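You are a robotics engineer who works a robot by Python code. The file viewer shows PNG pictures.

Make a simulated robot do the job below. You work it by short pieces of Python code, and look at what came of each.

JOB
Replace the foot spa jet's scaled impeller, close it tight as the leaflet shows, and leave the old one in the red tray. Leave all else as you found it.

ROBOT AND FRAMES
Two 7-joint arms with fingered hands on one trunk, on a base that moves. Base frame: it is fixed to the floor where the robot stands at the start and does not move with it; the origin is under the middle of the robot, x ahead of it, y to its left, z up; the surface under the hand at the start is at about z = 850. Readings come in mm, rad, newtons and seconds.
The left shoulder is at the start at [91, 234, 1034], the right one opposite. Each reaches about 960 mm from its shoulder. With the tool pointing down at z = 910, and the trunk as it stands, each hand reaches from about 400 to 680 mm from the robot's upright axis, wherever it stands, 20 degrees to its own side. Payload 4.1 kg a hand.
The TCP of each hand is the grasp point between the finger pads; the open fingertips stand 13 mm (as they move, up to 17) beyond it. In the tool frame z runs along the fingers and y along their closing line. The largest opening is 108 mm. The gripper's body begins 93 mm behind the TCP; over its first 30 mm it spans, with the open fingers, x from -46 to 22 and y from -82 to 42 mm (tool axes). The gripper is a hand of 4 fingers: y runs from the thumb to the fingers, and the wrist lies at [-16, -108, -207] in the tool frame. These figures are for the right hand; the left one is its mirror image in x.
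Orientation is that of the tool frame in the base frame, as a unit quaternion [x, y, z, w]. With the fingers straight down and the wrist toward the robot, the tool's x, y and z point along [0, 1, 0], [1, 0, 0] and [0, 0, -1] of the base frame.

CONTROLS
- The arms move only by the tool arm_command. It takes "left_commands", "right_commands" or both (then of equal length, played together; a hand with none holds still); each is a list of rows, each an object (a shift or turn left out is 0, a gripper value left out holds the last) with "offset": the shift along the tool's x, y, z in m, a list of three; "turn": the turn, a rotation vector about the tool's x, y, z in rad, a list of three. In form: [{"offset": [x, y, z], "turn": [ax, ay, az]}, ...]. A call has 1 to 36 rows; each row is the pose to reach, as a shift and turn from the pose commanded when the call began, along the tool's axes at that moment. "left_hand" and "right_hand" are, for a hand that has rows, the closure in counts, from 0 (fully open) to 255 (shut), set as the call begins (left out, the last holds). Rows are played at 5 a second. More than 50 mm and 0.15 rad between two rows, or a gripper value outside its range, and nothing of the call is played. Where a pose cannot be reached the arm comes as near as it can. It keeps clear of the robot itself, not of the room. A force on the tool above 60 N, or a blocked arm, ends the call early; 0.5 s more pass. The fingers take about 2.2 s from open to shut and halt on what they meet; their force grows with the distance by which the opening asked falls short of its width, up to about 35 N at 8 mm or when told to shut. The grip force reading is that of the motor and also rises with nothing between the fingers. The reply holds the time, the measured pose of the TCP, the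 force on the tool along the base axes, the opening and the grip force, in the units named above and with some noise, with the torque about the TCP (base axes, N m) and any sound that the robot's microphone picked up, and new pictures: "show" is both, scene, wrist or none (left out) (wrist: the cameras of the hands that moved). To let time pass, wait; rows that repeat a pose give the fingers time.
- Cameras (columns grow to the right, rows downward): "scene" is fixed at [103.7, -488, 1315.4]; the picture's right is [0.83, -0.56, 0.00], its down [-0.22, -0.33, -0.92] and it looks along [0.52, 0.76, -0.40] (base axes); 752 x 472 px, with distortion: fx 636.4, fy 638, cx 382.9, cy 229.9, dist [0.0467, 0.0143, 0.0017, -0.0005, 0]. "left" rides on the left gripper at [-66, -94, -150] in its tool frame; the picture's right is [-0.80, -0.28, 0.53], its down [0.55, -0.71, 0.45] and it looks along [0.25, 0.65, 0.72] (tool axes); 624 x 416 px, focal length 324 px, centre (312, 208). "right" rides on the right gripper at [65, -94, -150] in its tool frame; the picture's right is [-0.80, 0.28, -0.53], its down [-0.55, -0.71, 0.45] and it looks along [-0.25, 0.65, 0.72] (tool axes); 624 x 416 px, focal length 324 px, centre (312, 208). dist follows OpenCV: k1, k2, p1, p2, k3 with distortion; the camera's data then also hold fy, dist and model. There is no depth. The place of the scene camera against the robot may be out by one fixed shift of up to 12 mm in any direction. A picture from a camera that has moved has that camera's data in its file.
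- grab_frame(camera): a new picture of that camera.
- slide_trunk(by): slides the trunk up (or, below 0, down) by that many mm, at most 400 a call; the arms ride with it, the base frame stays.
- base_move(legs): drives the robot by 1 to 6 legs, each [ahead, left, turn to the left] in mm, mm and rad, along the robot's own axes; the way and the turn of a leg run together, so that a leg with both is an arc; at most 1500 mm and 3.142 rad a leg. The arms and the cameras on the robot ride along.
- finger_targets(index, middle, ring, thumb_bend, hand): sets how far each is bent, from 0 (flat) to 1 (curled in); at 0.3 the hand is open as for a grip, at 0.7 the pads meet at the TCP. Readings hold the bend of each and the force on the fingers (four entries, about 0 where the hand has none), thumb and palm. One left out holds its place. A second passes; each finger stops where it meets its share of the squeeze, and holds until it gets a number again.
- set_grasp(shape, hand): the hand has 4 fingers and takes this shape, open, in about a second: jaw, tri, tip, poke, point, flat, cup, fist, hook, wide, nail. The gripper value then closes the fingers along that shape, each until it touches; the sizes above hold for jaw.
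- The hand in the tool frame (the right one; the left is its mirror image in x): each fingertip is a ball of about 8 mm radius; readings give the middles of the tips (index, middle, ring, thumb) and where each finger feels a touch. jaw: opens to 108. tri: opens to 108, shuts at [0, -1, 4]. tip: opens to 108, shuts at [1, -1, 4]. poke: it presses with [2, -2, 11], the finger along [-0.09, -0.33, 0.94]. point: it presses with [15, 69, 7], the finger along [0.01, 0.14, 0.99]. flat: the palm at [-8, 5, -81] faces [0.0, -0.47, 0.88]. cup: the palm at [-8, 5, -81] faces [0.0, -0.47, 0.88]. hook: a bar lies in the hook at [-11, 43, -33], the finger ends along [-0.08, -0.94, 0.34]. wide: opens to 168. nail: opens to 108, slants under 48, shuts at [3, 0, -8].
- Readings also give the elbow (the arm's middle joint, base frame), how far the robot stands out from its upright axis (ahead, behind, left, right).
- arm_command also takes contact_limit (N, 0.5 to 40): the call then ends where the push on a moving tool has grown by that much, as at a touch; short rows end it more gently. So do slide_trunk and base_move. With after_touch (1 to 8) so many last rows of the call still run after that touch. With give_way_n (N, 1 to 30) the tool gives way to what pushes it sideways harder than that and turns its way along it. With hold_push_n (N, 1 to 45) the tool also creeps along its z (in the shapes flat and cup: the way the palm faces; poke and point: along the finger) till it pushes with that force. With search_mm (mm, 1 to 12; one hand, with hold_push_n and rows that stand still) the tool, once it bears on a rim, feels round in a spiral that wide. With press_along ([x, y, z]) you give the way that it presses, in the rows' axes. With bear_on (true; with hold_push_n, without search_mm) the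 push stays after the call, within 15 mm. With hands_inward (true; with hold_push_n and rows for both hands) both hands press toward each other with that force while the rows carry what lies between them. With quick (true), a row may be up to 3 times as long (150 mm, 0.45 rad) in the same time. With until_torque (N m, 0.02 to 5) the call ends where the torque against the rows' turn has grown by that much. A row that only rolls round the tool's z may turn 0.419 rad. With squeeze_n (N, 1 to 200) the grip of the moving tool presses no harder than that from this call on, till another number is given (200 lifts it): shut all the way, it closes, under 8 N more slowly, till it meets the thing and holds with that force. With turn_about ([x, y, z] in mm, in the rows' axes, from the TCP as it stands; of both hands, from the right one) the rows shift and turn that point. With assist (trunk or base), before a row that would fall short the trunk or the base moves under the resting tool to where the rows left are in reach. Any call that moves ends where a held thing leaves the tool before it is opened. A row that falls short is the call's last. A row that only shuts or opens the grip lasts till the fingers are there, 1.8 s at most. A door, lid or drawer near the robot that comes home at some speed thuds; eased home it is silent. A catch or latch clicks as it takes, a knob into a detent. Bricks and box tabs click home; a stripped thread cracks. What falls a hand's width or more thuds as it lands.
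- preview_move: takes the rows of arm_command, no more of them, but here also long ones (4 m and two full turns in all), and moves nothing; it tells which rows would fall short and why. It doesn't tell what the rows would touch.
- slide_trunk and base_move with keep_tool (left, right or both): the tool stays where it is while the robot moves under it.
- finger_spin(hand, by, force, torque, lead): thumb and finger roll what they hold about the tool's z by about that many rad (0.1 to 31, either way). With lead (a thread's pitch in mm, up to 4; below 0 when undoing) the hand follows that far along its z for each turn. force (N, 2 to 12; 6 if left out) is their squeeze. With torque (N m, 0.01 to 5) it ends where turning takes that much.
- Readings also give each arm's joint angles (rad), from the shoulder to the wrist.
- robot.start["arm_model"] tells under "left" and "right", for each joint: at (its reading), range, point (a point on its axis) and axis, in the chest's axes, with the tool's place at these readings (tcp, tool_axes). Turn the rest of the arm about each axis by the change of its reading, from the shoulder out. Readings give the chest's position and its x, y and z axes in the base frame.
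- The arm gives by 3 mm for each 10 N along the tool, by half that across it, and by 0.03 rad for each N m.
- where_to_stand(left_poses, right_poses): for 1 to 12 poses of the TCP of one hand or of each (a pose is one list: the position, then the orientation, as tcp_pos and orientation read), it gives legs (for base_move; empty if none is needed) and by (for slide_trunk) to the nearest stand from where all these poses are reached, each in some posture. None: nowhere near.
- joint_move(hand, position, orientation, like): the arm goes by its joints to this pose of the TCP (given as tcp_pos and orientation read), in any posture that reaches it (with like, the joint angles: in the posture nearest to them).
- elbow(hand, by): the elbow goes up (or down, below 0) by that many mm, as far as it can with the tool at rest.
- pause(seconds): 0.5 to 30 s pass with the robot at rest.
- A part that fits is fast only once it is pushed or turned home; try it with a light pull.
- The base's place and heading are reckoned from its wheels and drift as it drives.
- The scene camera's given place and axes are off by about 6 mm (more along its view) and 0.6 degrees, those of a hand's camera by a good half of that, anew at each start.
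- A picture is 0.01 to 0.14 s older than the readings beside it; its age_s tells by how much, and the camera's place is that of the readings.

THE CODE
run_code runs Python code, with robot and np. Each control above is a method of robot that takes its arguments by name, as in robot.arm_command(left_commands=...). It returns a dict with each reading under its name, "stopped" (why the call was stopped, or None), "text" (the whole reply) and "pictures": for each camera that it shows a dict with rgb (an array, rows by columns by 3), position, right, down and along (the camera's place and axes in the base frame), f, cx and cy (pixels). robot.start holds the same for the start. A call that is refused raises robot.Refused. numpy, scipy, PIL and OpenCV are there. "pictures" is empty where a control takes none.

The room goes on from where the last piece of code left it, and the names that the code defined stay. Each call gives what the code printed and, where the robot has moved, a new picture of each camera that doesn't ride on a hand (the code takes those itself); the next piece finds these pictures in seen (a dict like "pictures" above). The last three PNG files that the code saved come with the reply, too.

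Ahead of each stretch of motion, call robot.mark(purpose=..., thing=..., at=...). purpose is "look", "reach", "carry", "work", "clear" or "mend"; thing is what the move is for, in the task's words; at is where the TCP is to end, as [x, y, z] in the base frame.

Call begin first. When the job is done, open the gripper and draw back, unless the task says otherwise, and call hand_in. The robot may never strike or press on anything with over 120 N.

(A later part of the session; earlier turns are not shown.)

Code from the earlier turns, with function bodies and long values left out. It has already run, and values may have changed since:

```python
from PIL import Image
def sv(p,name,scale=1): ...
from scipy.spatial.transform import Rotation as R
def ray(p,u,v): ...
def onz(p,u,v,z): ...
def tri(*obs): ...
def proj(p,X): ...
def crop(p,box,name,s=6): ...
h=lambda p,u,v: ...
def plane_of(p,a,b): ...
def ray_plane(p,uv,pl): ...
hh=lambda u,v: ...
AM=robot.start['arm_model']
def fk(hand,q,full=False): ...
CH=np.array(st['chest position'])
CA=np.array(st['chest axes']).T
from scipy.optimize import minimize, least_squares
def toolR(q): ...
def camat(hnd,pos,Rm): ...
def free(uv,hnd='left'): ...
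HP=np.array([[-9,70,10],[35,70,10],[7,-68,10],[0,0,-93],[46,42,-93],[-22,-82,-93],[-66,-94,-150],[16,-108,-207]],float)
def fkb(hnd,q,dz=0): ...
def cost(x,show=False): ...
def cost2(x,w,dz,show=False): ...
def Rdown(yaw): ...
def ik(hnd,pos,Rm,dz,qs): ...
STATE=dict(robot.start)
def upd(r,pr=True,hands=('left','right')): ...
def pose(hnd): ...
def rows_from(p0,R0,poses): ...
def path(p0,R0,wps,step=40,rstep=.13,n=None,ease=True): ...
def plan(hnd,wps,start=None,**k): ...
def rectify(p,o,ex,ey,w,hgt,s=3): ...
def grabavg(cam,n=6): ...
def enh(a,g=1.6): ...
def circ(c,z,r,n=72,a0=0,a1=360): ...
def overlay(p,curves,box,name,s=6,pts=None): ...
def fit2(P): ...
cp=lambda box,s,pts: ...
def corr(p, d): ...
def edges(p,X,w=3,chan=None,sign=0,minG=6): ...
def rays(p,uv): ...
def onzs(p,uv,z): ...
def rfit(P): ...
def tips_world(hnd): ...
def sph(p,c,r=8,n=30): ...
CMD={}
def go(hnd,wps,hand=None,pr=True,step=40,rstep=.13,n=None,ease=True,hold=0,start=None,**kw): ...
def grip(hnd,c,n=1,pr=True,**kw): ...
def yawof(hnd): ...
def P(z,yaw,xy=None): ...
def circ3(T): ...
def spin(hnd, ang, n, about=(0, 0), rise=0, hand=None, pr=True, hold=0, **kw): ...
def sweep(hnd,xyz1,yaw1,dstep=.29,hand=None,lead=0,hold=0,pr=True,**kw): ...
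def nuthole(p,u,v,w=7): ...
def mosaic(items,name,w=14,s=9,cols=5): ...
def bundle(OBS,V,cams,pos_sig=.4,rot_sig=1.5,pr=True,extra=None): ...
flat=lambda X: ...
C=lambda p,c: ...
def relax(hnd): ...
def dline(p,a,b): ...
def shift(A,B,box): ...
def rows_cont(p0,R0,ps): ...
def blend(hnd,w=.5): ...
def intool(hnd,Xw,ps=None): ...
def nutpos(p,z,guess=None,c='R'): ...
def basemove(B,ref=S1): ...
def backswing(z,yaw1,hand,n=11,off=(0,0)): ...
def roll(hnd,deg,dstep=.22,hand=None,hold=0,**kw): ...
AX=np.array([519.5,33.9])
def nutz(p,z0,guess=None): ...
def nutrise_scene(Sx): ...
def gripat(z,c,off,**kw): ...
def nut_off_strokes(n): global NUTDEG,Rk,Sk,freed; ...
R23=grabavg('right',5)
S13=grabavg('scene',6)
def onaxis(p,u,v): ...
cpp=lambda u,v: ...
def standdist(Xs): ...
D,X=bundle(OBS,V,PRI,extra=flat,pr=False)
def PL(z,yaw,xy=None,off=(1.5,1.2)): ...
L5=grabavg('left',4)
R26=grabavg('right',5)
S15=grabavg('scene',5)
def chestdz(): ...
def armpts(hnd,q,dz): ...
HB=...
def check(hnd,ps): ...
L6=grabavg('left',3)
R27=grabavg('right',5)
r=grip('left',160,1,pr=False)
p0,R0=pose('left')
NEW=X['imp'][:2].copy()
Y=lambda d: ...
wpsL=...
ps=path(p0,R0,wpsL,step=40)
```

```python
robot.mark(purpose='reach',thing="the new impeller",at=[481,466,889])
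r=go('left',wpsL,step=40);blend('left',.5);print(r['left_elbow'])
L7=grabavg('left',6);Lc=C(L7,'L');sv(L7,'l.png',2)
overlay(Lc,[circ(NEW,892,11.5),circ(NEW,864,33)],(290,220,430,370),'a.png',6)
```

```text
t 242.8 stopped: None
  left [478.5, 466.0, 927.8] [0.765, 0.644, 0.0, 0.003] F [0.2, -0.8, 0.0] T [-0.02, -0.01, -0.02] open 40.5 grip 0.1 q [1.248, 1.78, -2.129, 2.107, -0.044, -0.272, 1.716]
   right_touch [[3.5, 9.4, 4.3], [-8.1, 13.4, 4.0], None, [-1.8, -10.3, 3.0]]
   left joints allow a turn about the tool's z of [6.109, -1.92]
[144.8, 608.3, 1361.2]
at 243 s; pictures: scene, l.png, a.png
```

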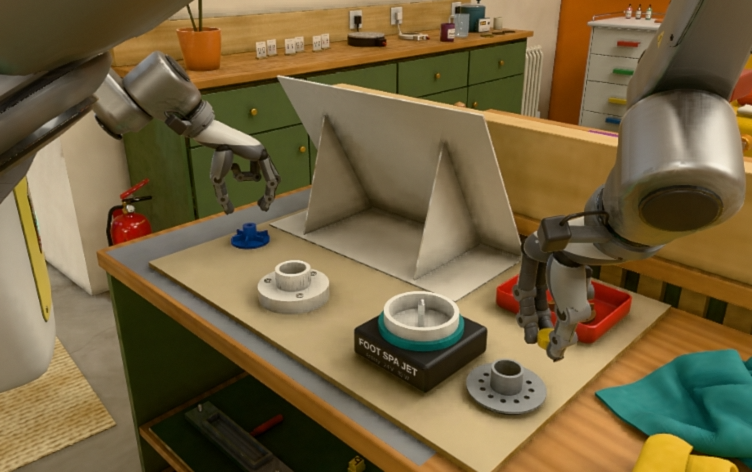

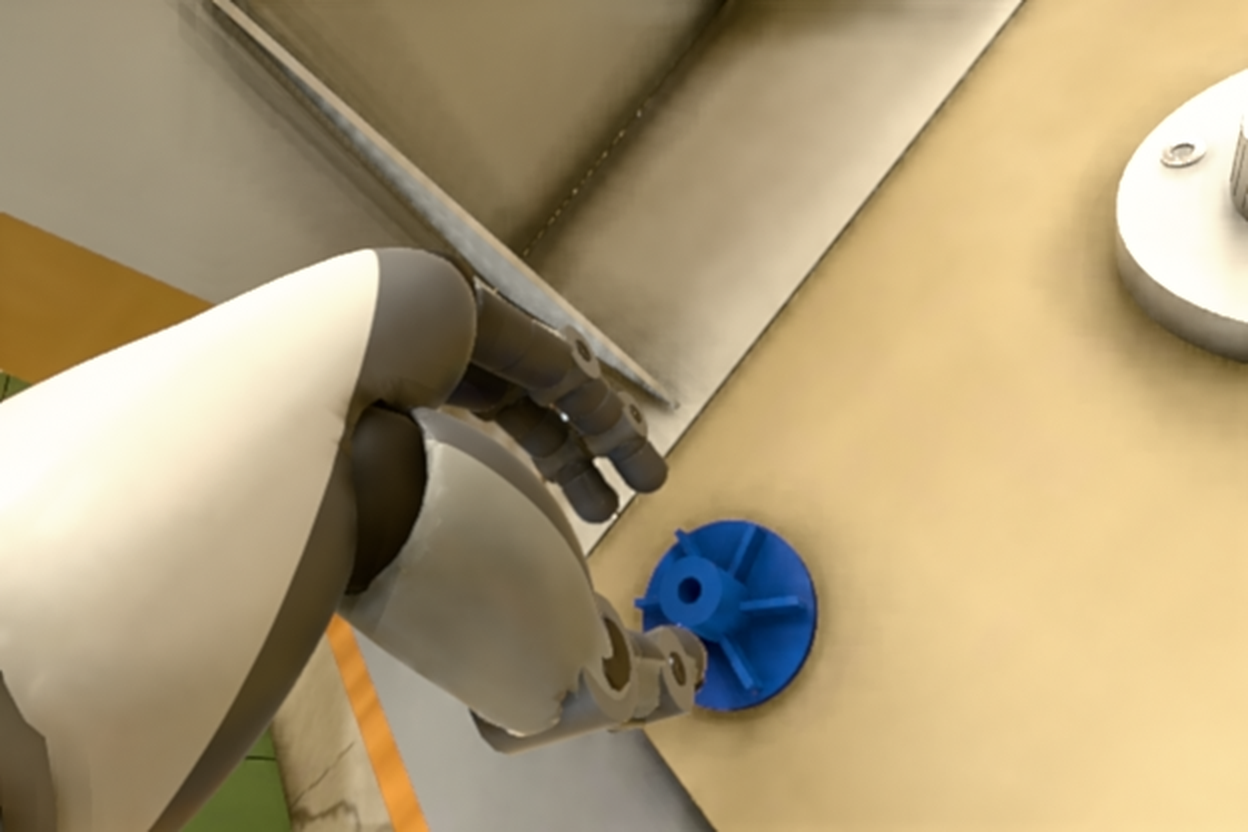

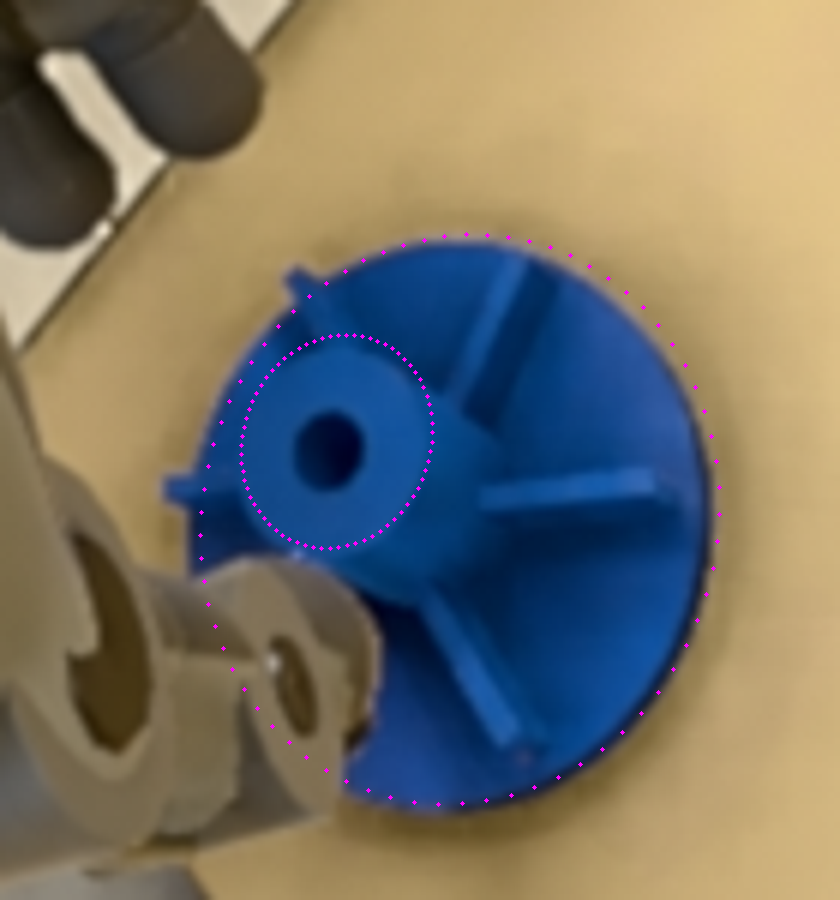

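```python
Xn=onz(Lc,*cp((290,220),6,[(329,451)])[0],891.5);print(Xn);NEW=Xn[:2]
r=go('left',[PL(889.3,-10,NEW,off=(1.5,0.8))],step=12,hand=168);blend('left',.4)
r=grip('left',228,2,squeeze_n=15)
NEWgrip=pose('left');L8=grabavg('left',4)
a=np.hstack([L5['rgb'][215:375,270:410],L8['rgb'][215:375,270:410]]);Image.fromarray(a).resize((1400,800),Image.BICUBIC).save('a.png')
```

```text
[480.8 467.5 891.5]
t 244.1 stopped: None
  left [478.4, 464.6, 888.1] [0.765, 0.644, 0.0, 0.003] F [0.1, 0.1, -0.5] T [-0.03, -0.02, 0.01] open 37.7 grip 0.1 q [1.031, 1.707, -1.967, 2.014, -0.257, -0.262, 1.918]
   right_touch [[4.0, 9.5, 2.4], [-7.6, 13.3, 3.9], None, [-2.5, -10.0, 3.0]]
   left joints allow a turn about the tool's z of [6.283, -2.094]
t 245.6 stopped: None
  left [478.9, 465.7, 888.4] [0.765, 0.644, 0.0, 0.003] F [-0.1, -0.2, 0.0] T [0.0, -0.01, -0.01] open 20.2 grip 10.4 q [1.028, 1.705, -1.963, 2.011, -0.258, -0.262, 1.92]
   left_mean force [0.17, 0.18, -0.04]
   left_touch [[-3.6, 11.3, 2.9], [6.4, 12.9, 3.8], None, [1.7, -8.4, 2.1]]
   right_mean force [-0.13, -0.09, -0.21]
   right_touch [[3.7, 9.4, 3.1], [-8.0, 13.7, 3.8], None, [-2.7, -10.2, 1.8]]
   left joints allow a turn about the tool's z of [6.283, -2.094]
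  tips [[-8.9, 14.9, 1.8], [10.0, 16.9, 4.1], [27.4, -7.3, -68.5], [0.0, -15.0, 2.7]] ff [1.8, 5.0, 0.0, 0.0, 7.1, 0.0]
at 246 s; pictures: scene, a.png
```

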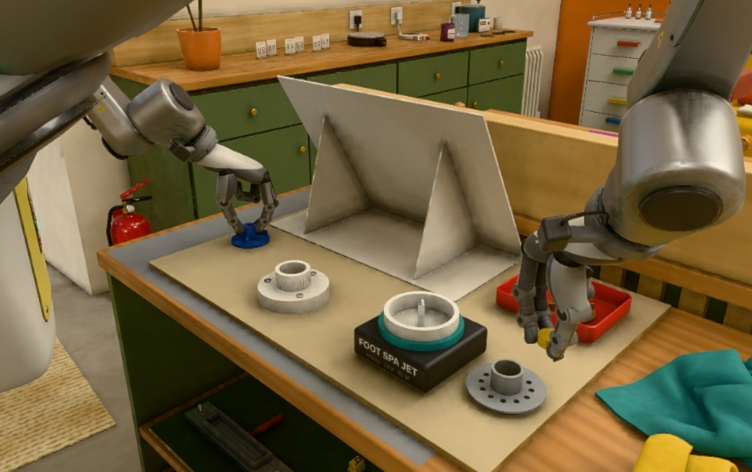

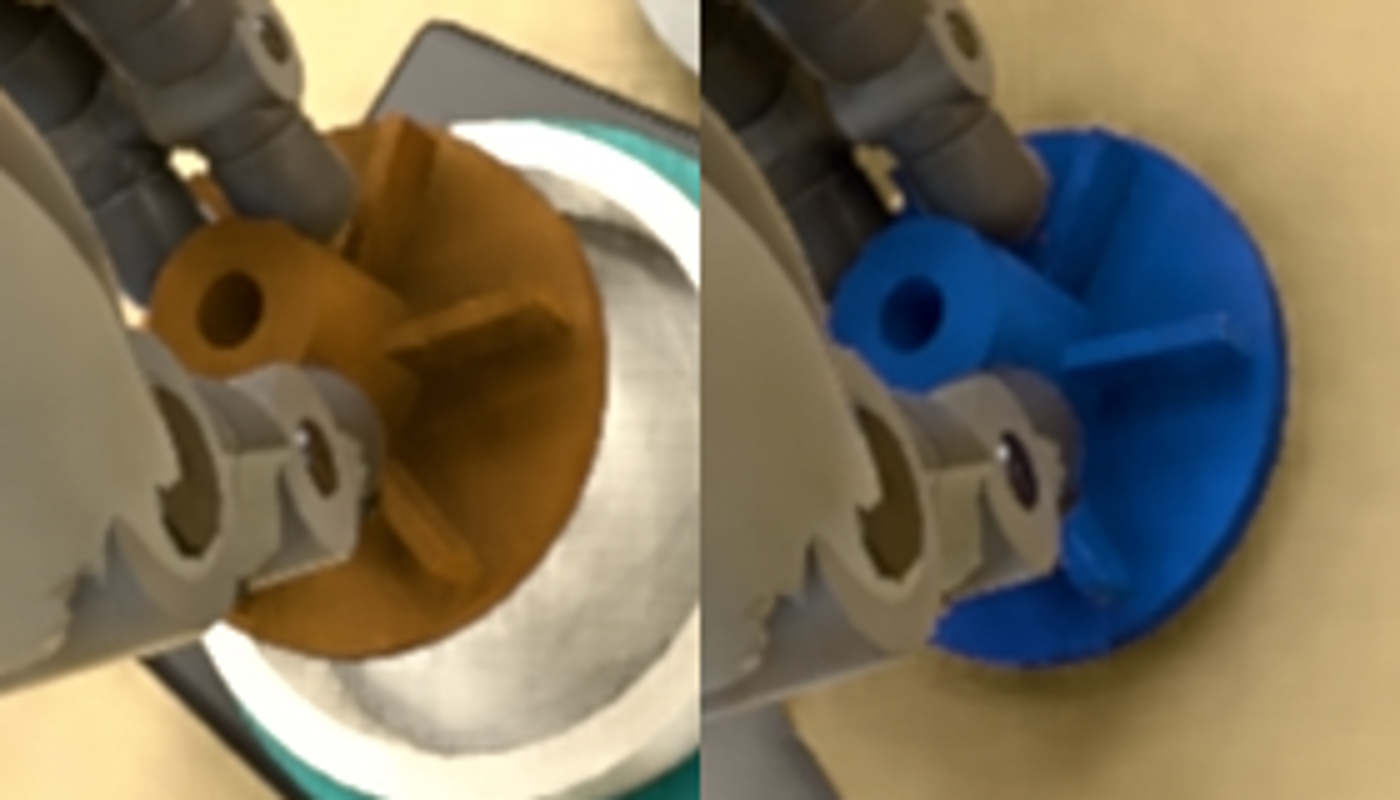

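```python
robot.mark(purpose='carry',thing="the new impeller",at=[518,33,928])
p0,R0=CMD['left']
tg=PL(973,-20,off=(3,1.2))
wpsL=[(p0+[0,0,25],R0),((484,410,965),Y(-11)),((495,200,990),Y(-16)),((514,60,990),Y(-20)),tg]
r=go('left',wpsL,step=36);blend('left',.5);print(r['left_finger forces'],r['left_fingertips'])
L9=grabavg('left',6);R28=grabavg('right',6);S16=grabavg('scene',6)
a=np.hstack([L5['rgb'][215:395,270:450],L9['rgb'][215:395,270:450]]);Image.fromarray(a).resize((1440,720),Image.BICUBIC).save('a.png')
crop(R28,(210,20,340,165),'b.png',7);crop(S16,(370,230,480,350),'c.png',8)
```

```text
t 250.1 stopped: None
  left [516.8, 31.9, 971.1] [0.818, 0.575, -0.001, 0.002] F [-0.3, 0.0, -0.6] T [0.01, -0.04, 0.02] open 17.2 grip 15.1 q [1.55, 0.813, -1.927, 2.339, 0.469, -1.145, 1.904]
   left_touch [[-4.2, 8.9, 2.7], [8.5, 11.8, 4.8], None, [1.9, -8.8, 3.2]]
   right_touch [[4.1, 10.1, 3.3], [-8.3, 13.4, 3.8], None, [-1.6, -10.6, 1.5]]
   left joints allow a turn about the tool's z of [4.712, -1.396]
[4.3, 8.5, 0.1, 0.0, 10.4, 0.0] [[-8.7, 11.8, 3.1], [10.1, 15.8, 4.7], [26.3, -3.9, -71.3], [0.0, -15.0, 2.7]]
at 250 s; pictures: scene, a.png, b.png, c.png
```

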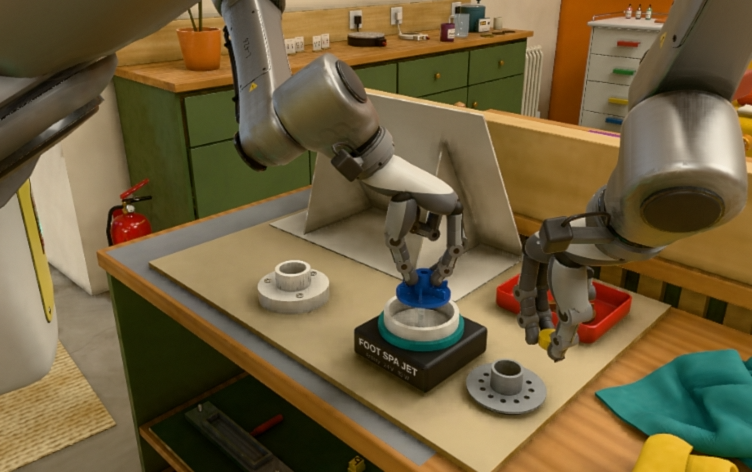

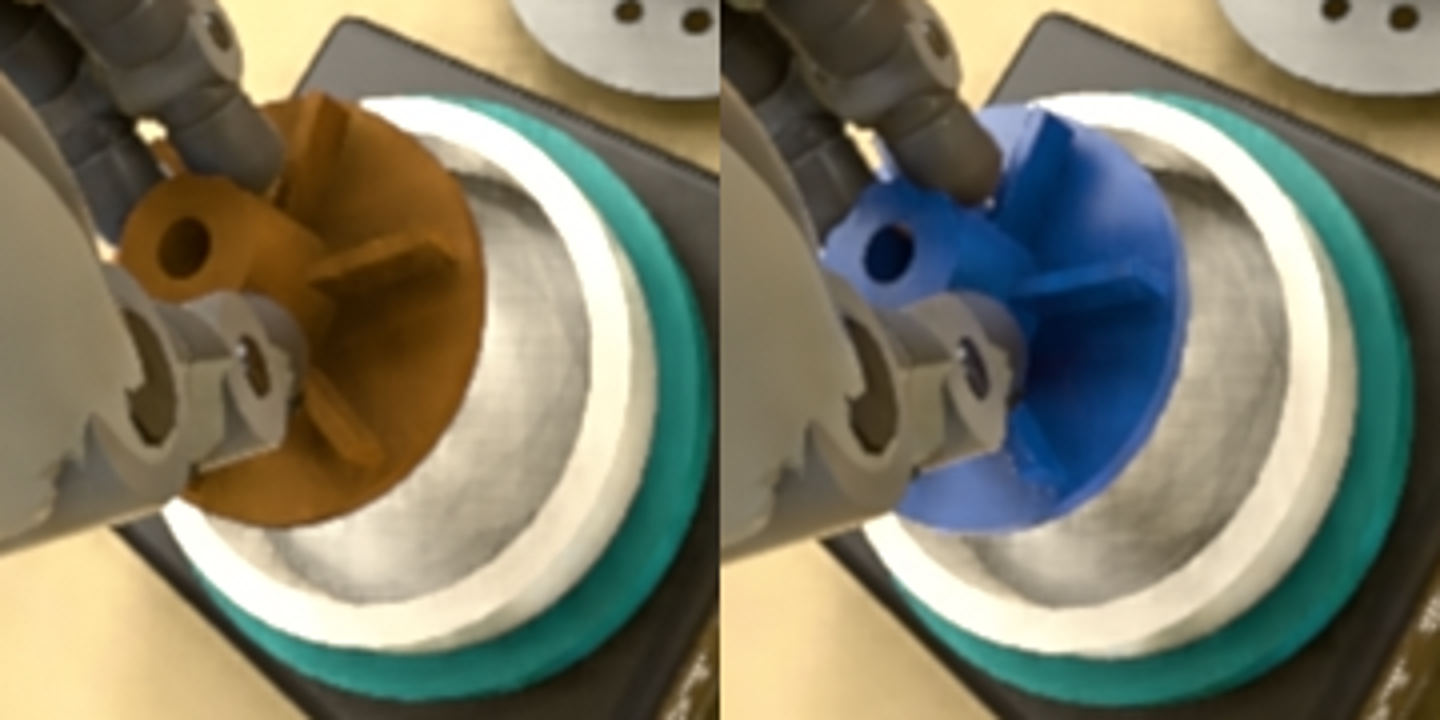

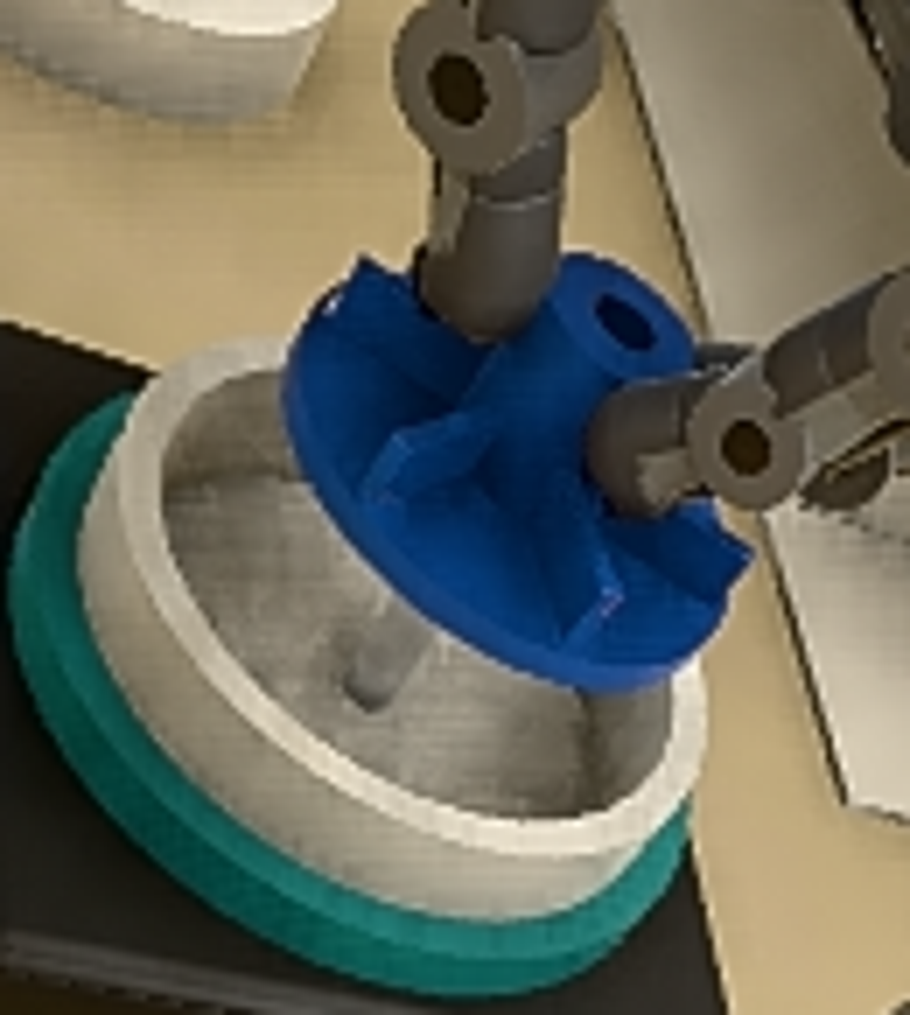

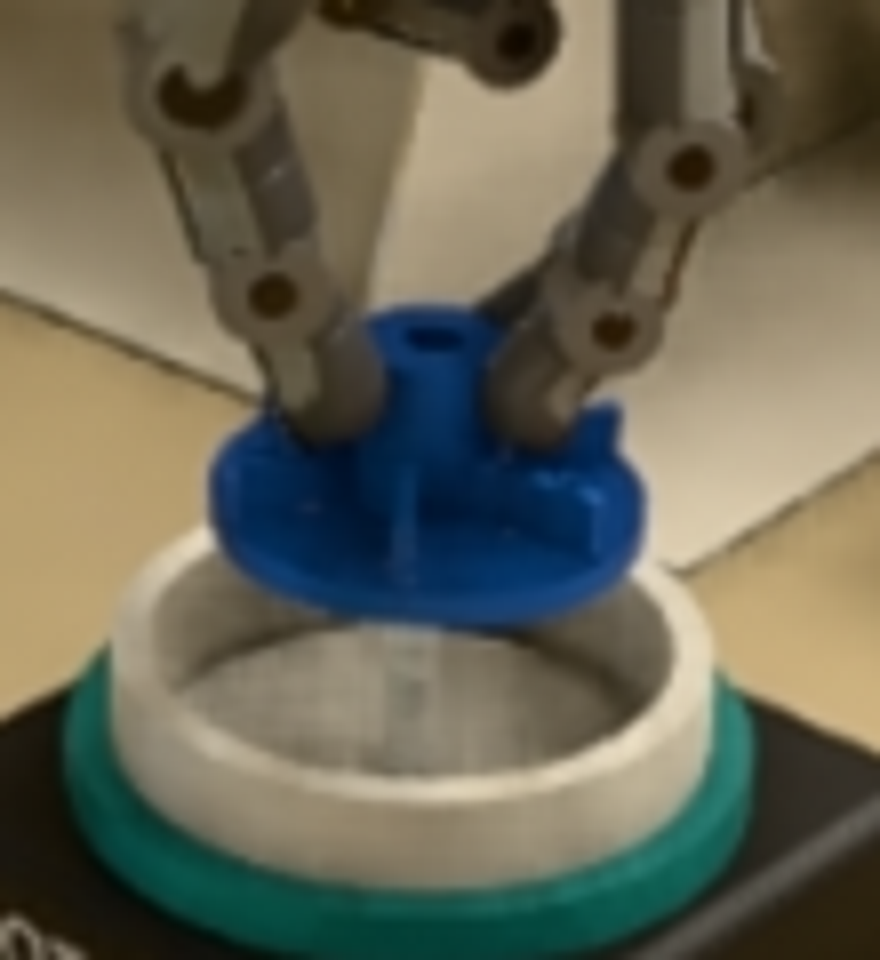

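```python
ho=tri((C(R26,'R'),*cp((210,20),7,[(641,285)])[0]),(C(S15,'S'),*cp((370,230),8,[(427,305)])[0]),(C(L5,'L'),315.8,276.4))
hn=tri((C(R28,'R'),*cp((210,20),7,[(626,322)])[0]),(C(S16,'S'),*cp((370,230),8,[(434,338)])[0]),(C(L9,'L'),*cp((270,215),4,[(889-720,254)])[0]))
print('old',ho,'new',hn)
# disc outline against the housing rim, per camera
def bluemask_edges(p,X,w=4): return edges(p,X,w,chan=(-1,0,1),sign=-1,minG=10)
zt=hn[0][2]
for nm,p,c,a0,a1 in (('L',L9,'L',175,330),('R',R28,'R',190,320),('S',S16,'S',160,305)):
    pc=C(p,c);zd=zt-28.5 if nm=='L' else zt-32
    e=bluemask_edges(pc,circ(hn[0],zd,33,60,a0,a1));Pd=onzs(pc,e,zd)
    x=least_squares(lambda x:np.linalg.norm(Pd[:,:2]-x,axis=1)-33,hn[0][:2],loss='soft_l1',f_scale=.2).x
    e2=edges(pc,circ(AX,922.5,39.7,60,a0,a1),3,sign=1);print(nm,'disc',x,rfit(Pd),len(e),'rim inner',rfit(onzs(pc,e2,922.5)))
```

```text
old (array([519.7,  32.9, 979.6]), [0.1, 0.2, 0.1]) new (array([521.7,  34. , 973.1]), [1.1, 0.2, 1.1])
L disc [519.9  33.7] ([521.01, 35.06], np.float64(34.51), 0.19) 57 rim inner ([518.73, 33.94], np.float64(39.93), 0.07)
R disc [524.  38.] ([524.25, 38.88], np.float64(33.81), 0.13) 60 rim inner ([520.86, 35.69], np.float64(39.65), 0.08)
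S disc [524.3  36.7] ([524.12, 36.47], np.float64(32.79), 0.28) 60 rim inner ([519.63, 34.71], np.float64(39.69), 0.16)
at 250 s; pictures: none, as the robot has not moved
```

```python
def anchor(p,c,a0=0,a1=360,z=922.5,r=39.7,sign=1):
    pc=C(p,c)
    for _ in range(2):
        e2=edges(pc,circ(AX,z,r,70,a0,a1),3,sign=sign);Pd=onzs(pc,e2,z)
        x=least_squares(lambda x:np.linalg.norm(Pd[:,:2]-x,axis=1)-r,AX,loss='soft_l1',f_scale=.2).x
        pc=dict(pc);pc['position']=pc['position']-np.r_[x-AX,0]
    return pc
def blobc(p,u,v,chan,w=6):
    g=np.asarray(p['rgb'],float)@np.array(chan,float)
    for _ in range(3):
        u0,v0=int(round(u)),int(round(v));sub=g[v0-w:v0+w+1,u0-w:u0+w+1];hi=np.percentile(sub,65);lo=sub.min()
        yy,xx=np.mgrid[-w:w+1,-w:w+1];m=np.clip((hi-sub)/(hi-lo)*2-.5,0,1)*(xx**2+yy**2<=w*w);u,v=u0+(m*xx).sum()/m.sum(),v0+(m*yy).sum()/m.sum()
    return u,v
cR,cS,cL=anchor(R28,'R',170,330),anchor(S16,'S',150,310),anchor(L9,'L',175,330)
oR=blobc(R28,299,65.5,(0,1,1),6);oS=blobc(S16,423.8,271.8,(0,1,1),4);oL=blobc(L9,311.8,278,(0,1,1),9)
print(oR,oS,oL);hn=tri((cR,*oR),(cS,*oS),(cL,*oL));print('new',hn,tri((cS,*oS),(cL,*oL)),tri((cR,*oR),(cL,*oL)))
zt=hn[0][2]
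overlay(cR,[circ(hn[0],zt-31.5,33),circ(hn[0],zt-28.5,33),circ(hn[0],zt,11.5)],(230,40,330,135),'b.png',9)
overlay(cS,[circ(hn[0],zt-31.5,33),circ(hn[0],zt-28.5,33),circ(hn[0],zt,11.5)],(385,255,465,320),'c.png',12)
overlay(cL,[circ(hn[0],zt-31.5,33),circ(hn[0],zt-28.5,33),circ(hn[0],zt,11.5)],(280,225,400,360),'a.png',7)
```

```text
(np.float64(298.820760851894), np.float64(65.74101772069582)) (np.float64(424.0391334730957), np.float64(271.92452830188677)) (np.float64(312.0742881362463), np.float64(277.7259661696143))
new (array([521.8,  33.7, 972.7]), [0.3, 0.5, 0.2]) (array([522.3,  34. , 972.2]), [0.2, 0.2]) (array([521.6,  33.9, 972.8]), [0.0, 0.0])
at 250 s; pictures: b.png, c.png, a.png
```

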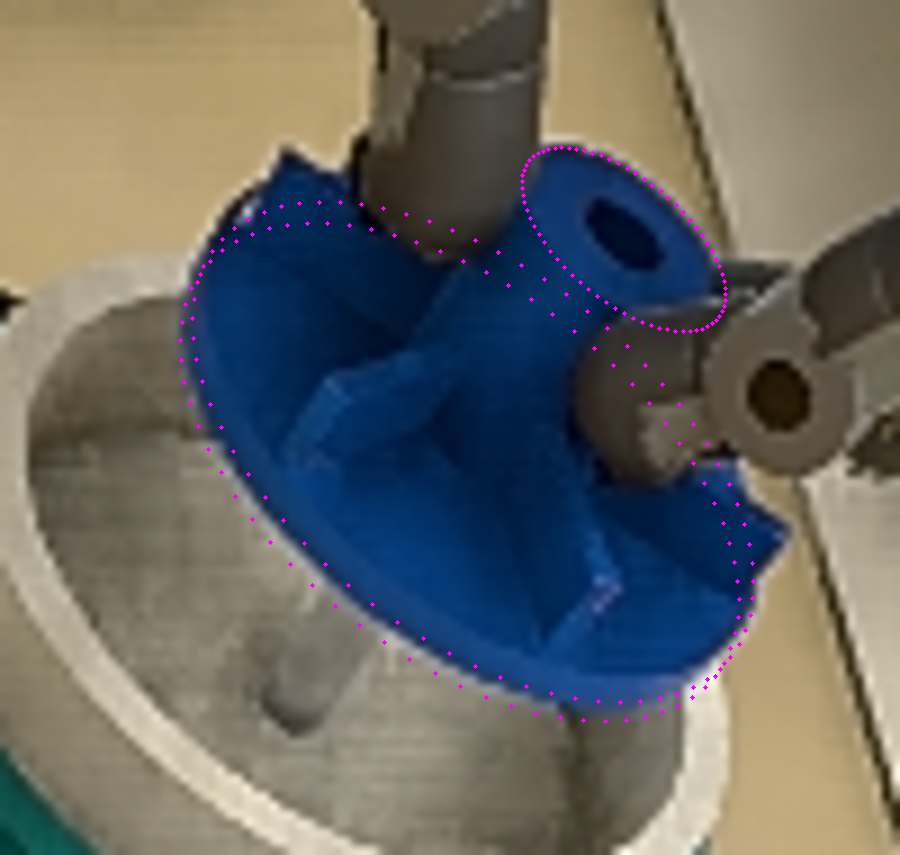

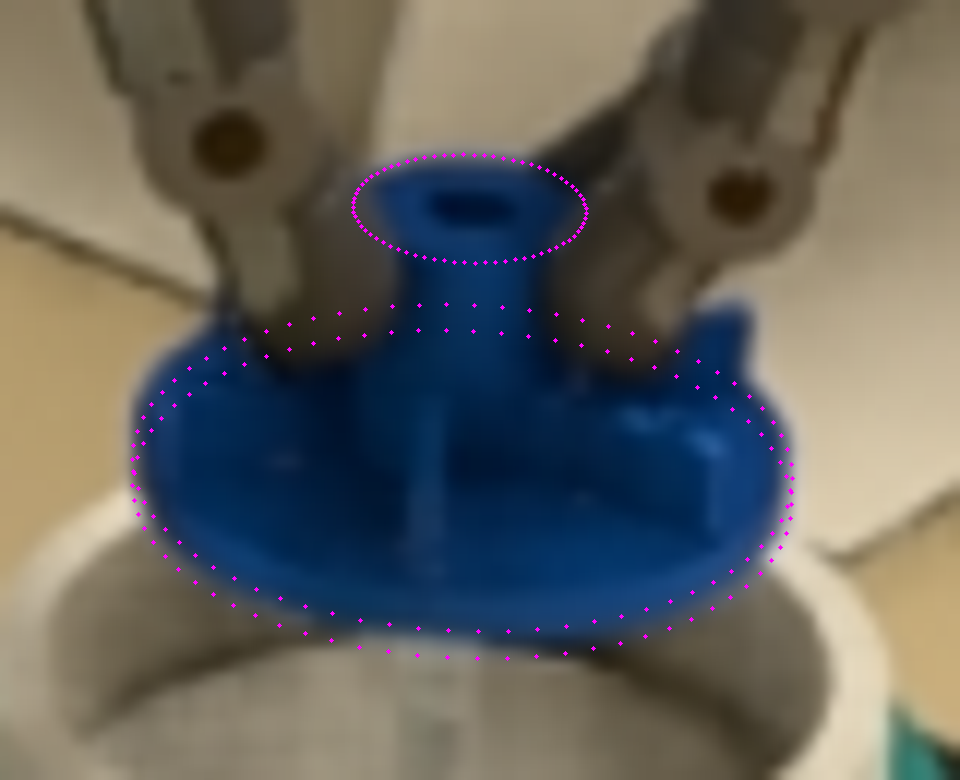

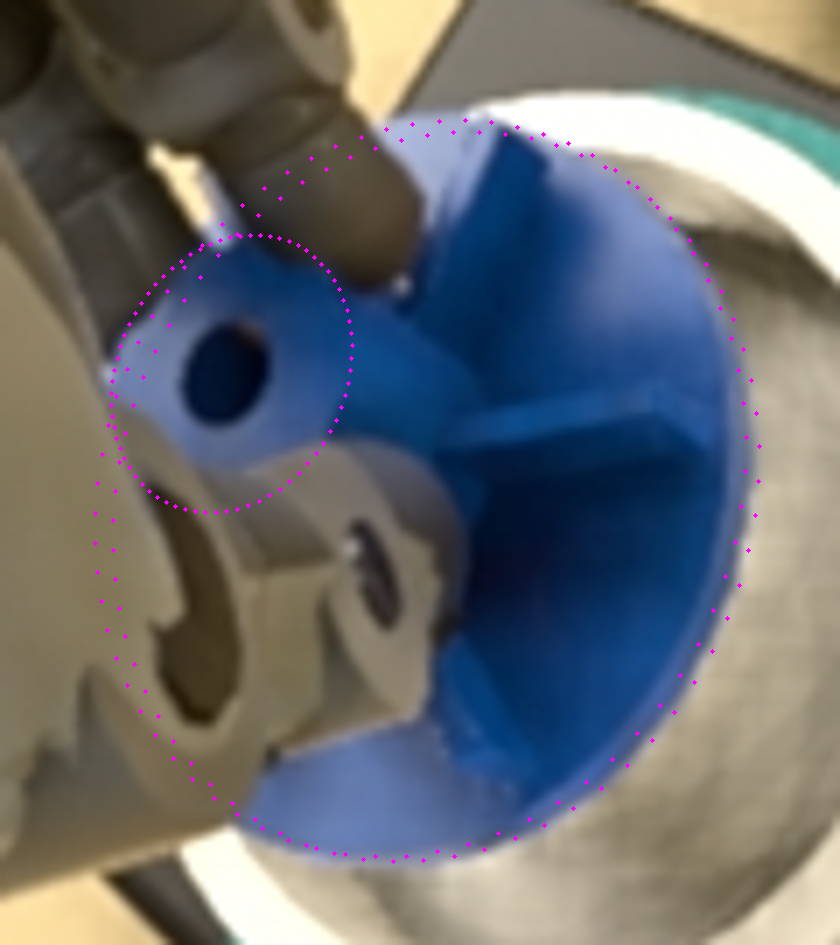

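```python
robot.mark(purpose='work',thing="the new impeller",at=[514.5,32,929])
p0,R0=pose('left');d=np.r_[AX-hn[0][:2],0]
ps=[(p0+d+[0,0,-1],R0),(p0+d+[0,0,-2],R0)]+[(p0+d+[0,0,-z],R0) for z in np.arange(5,48,3.5)]
r=upd(robot.arm_command(left_commands=rows_from(p0,R0,ps),contact_limit=3),True,['left']);CMD['left']=None
L10=grabavg('left',5);R29=grabavg('right',5);S17=grabavg('scene',5)
crop(L10,(260,200,440,390),'a.png',5);crop(R29,(210,20,340,165),'b.png',7);crop(S17,(370,230,480,350),'c.png',8)
```

```text
t 253.7 stopped: stopped in row 15 (left hand): the force on the tool changed by as much as was asked; the commanded pose now lies on the row's line, as far along as the tool got
  left [516.3, 32.4, 929.5] [0.818, 0.575, 0.0, 0.003] F [0.2, -1.9, 0.7] T [0.0, -0.03, 0.01] open 15.2 grip 14.9 q [1.473, 0.775, -1.962, 2.285, 0.375, -1.143, 1.927]
   left_touch [[-4.7, 8.4, 2.7], [6.9, 12.1, 4.5], None, [2.9, -10.1, 2.5]]
   right_touch [[4.3, 10.6, 2.7], [-7.9, 12.6, 4.2], None, [-1.4, -9.6, 3.4]]
   left joints allow a turn about the tool's z of [4.887, -1.396]
   stopped in row 15 (left hand) the force on the tool changed by as much as was asked; the commanded pose now lies on the row's line, as far along as the tool got
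at 254 s; pictures: scene, a.png, b.png, c.png
```

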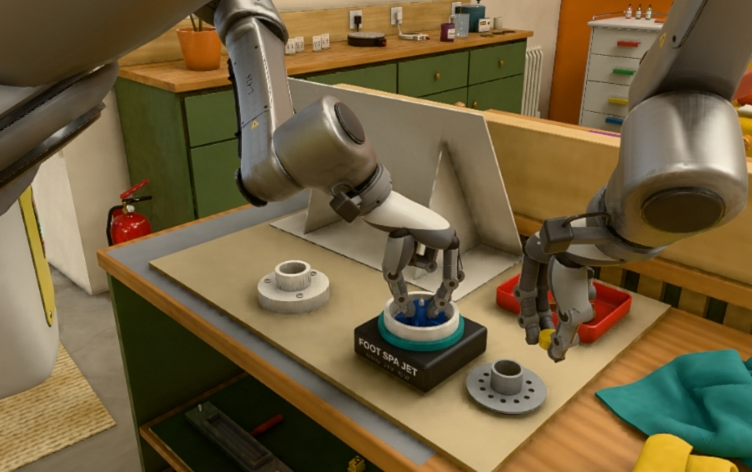

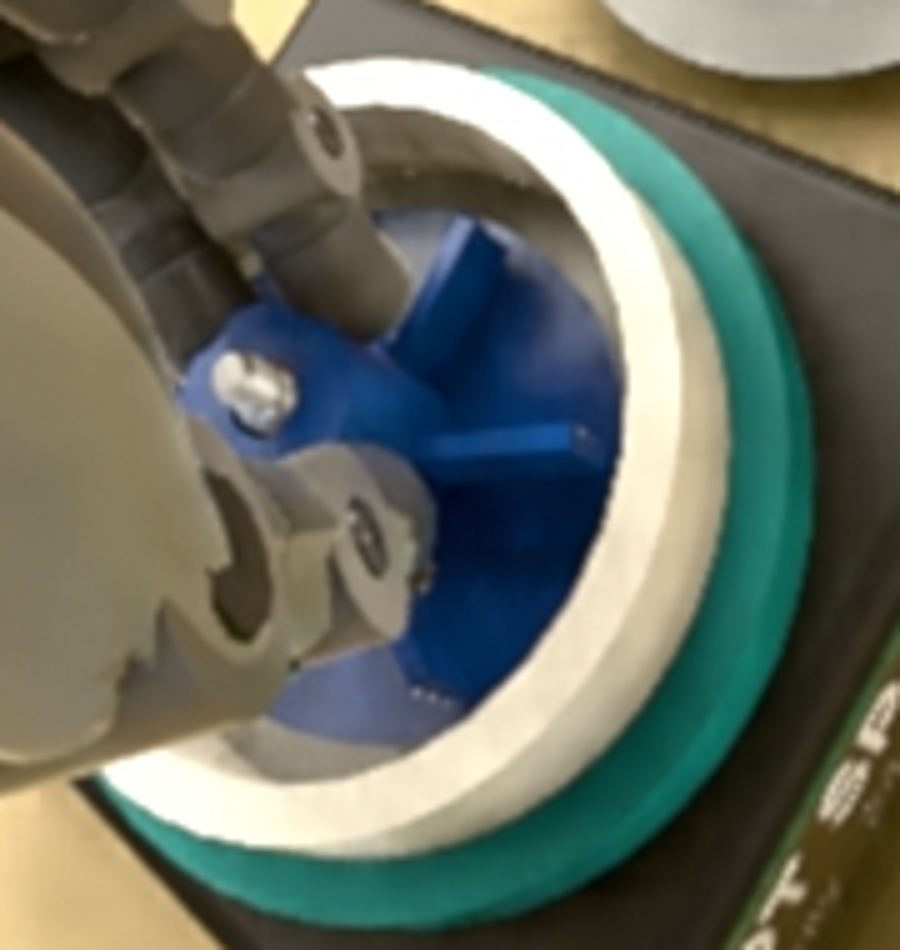

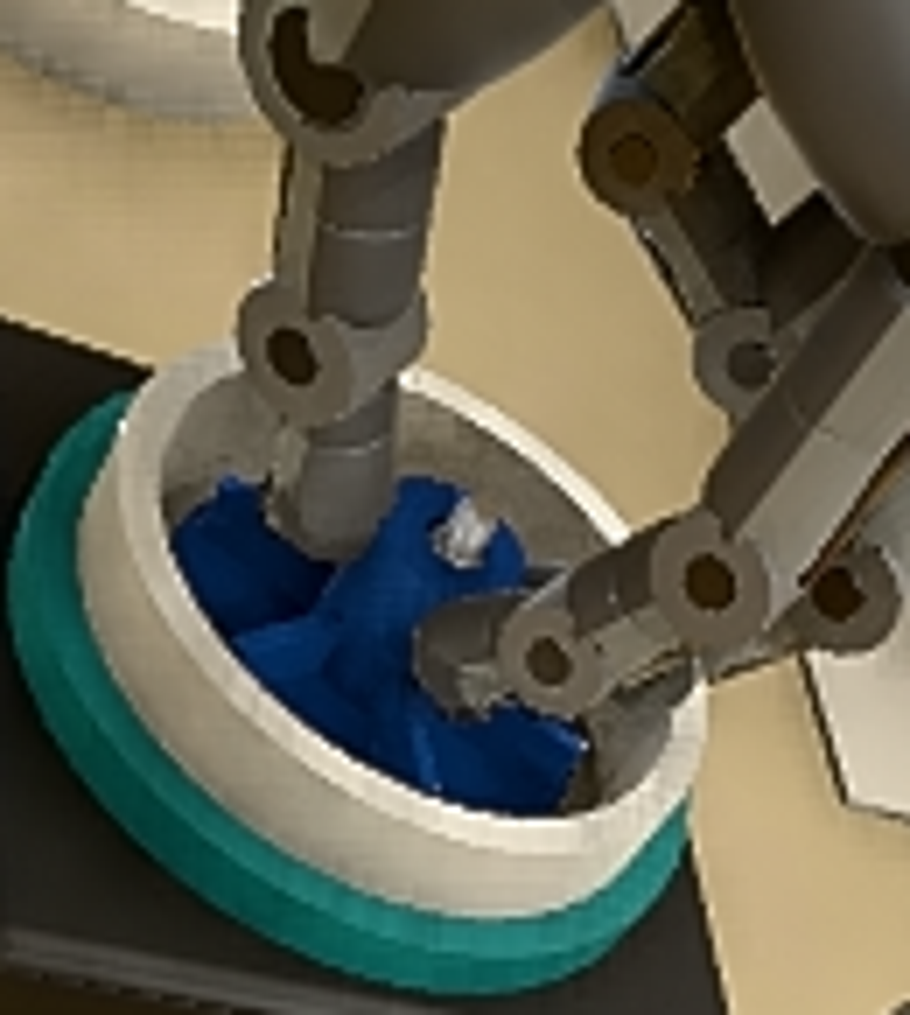

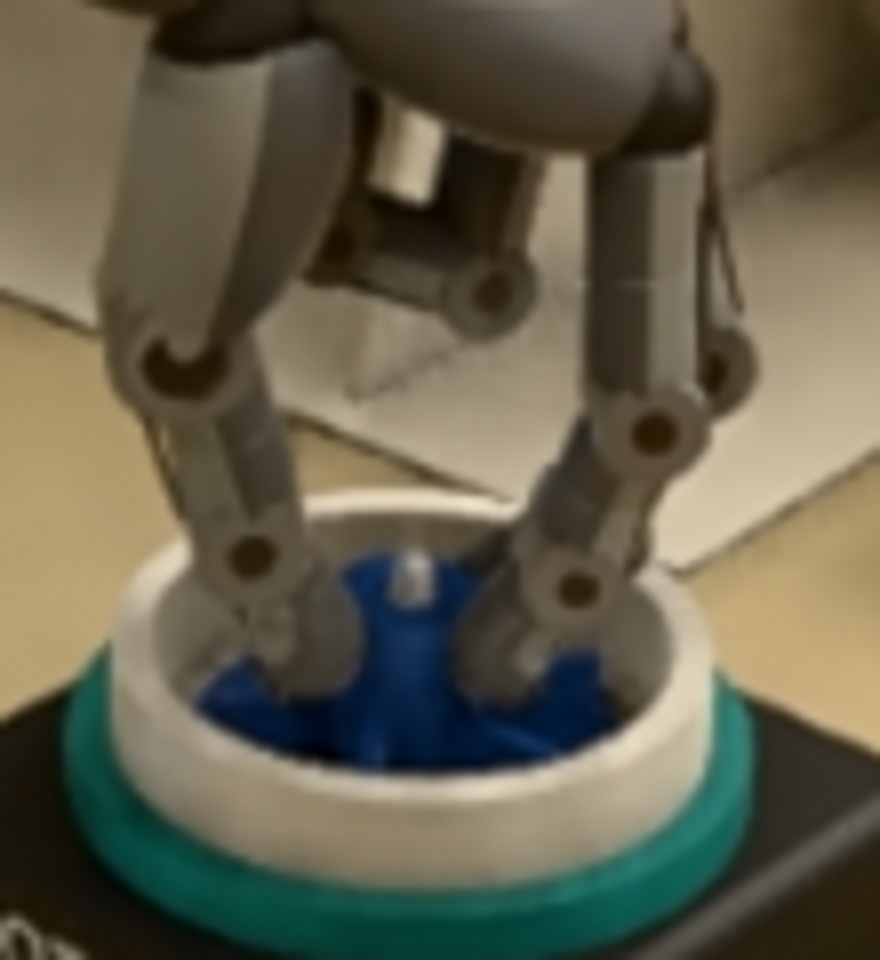

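```python
r=grip('left',228,3,hold_push_n=7)
robot.mark(purpose='clear',thing="the new impeller",at=[450,440,1030])
r=grip('left',168,1,pr=False)
CMD['left']=None;p0,R0=pose('left')
r=go('left',[(p0+[0,0,32],R0),((505,90,1005),Y(-20)),((450,440,1030),Y(-15))],step=40)
R30=grabavg('right',6);S18=grabavg('scene',6)
print(basemove(S18))
a=np.hstack([S13['rgb'][270:350,380:465],S18['rgb'][270:350,380:465]]);Image.fromarray(a).resize((1530,720),Image.BICUBIC).save('b.png')
a=np.hstack([R23['rgb'][55:165,210:320],R30['rgb'][55:165,210:320]]);Image.fromarray(a).resize((1540,770),Image.BICUBIC).save('a.png')
```

```text
t 254.8 stopped: None
  left [516.8, 31.4, 928.1] [0.818, 0.575, 0.001, 0.002] F [0.0, -0.8, 6.8] T [0.01, 0.0, 0.01] open 15.9 grip 15.4 q [1.47, 0.773, -1.96, 2.281, 0.372, -1.143, 1.925]
   left_mean force [0.11, -1.12, 4.21]
   left_touch [[-3.7, 7.9, 3.3], [7.4, 12.2, 4.7], None, [3.5, -10.1, 2.4]]
   right_mean force [-0.09, 0.03, -0.19]
   right_touch [[4.3, 10.2, 2.3], [-9.1, 12.9, 4.8], None, [-2.2, -10.0, 2.0]]
   left joints allow a turn about the tool's z of [4.887, -1.396]
  tips [[-9.3, 10.5, 2.7], [9.0, 15.5, 3.8], [26.3, -3.9, -71.3], [0.4, -15.4, 3.0]] ff [5.8, 10.3, 0.1, 0.0, 11.5, 0.0]
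t 260.7 stopped: None
  left [478.1, 264.4, 1020.8] [0.805, 0.593, -0.001, -0.001] F [-0.5, 0.1, 0.1] T [0.01, 0.0, 0.0] open 36.5 grip 0.0 q [1.957, 1.487, -2.576, 2.52, 0.213, -0.677, 1.768]
   left hand out of reach, approached as far as the arm can row 9 (row 9: joint 3, 4 at its end (1 is at the shoulder); short by 21.0 mm and 0.0 rad)
   right_touch [[3.7, 9.5, 2.1], [-7.0, 13.5, 4.0], None, [-1.8, -9.6, 2.8]]
   left joints allow a turn about the tool's z of [0.524, 0.0]
(array([519.8,  33.8]), np.float64(-0.0), 3)
at 261 s; pictures: scene, b.png, a.png
```

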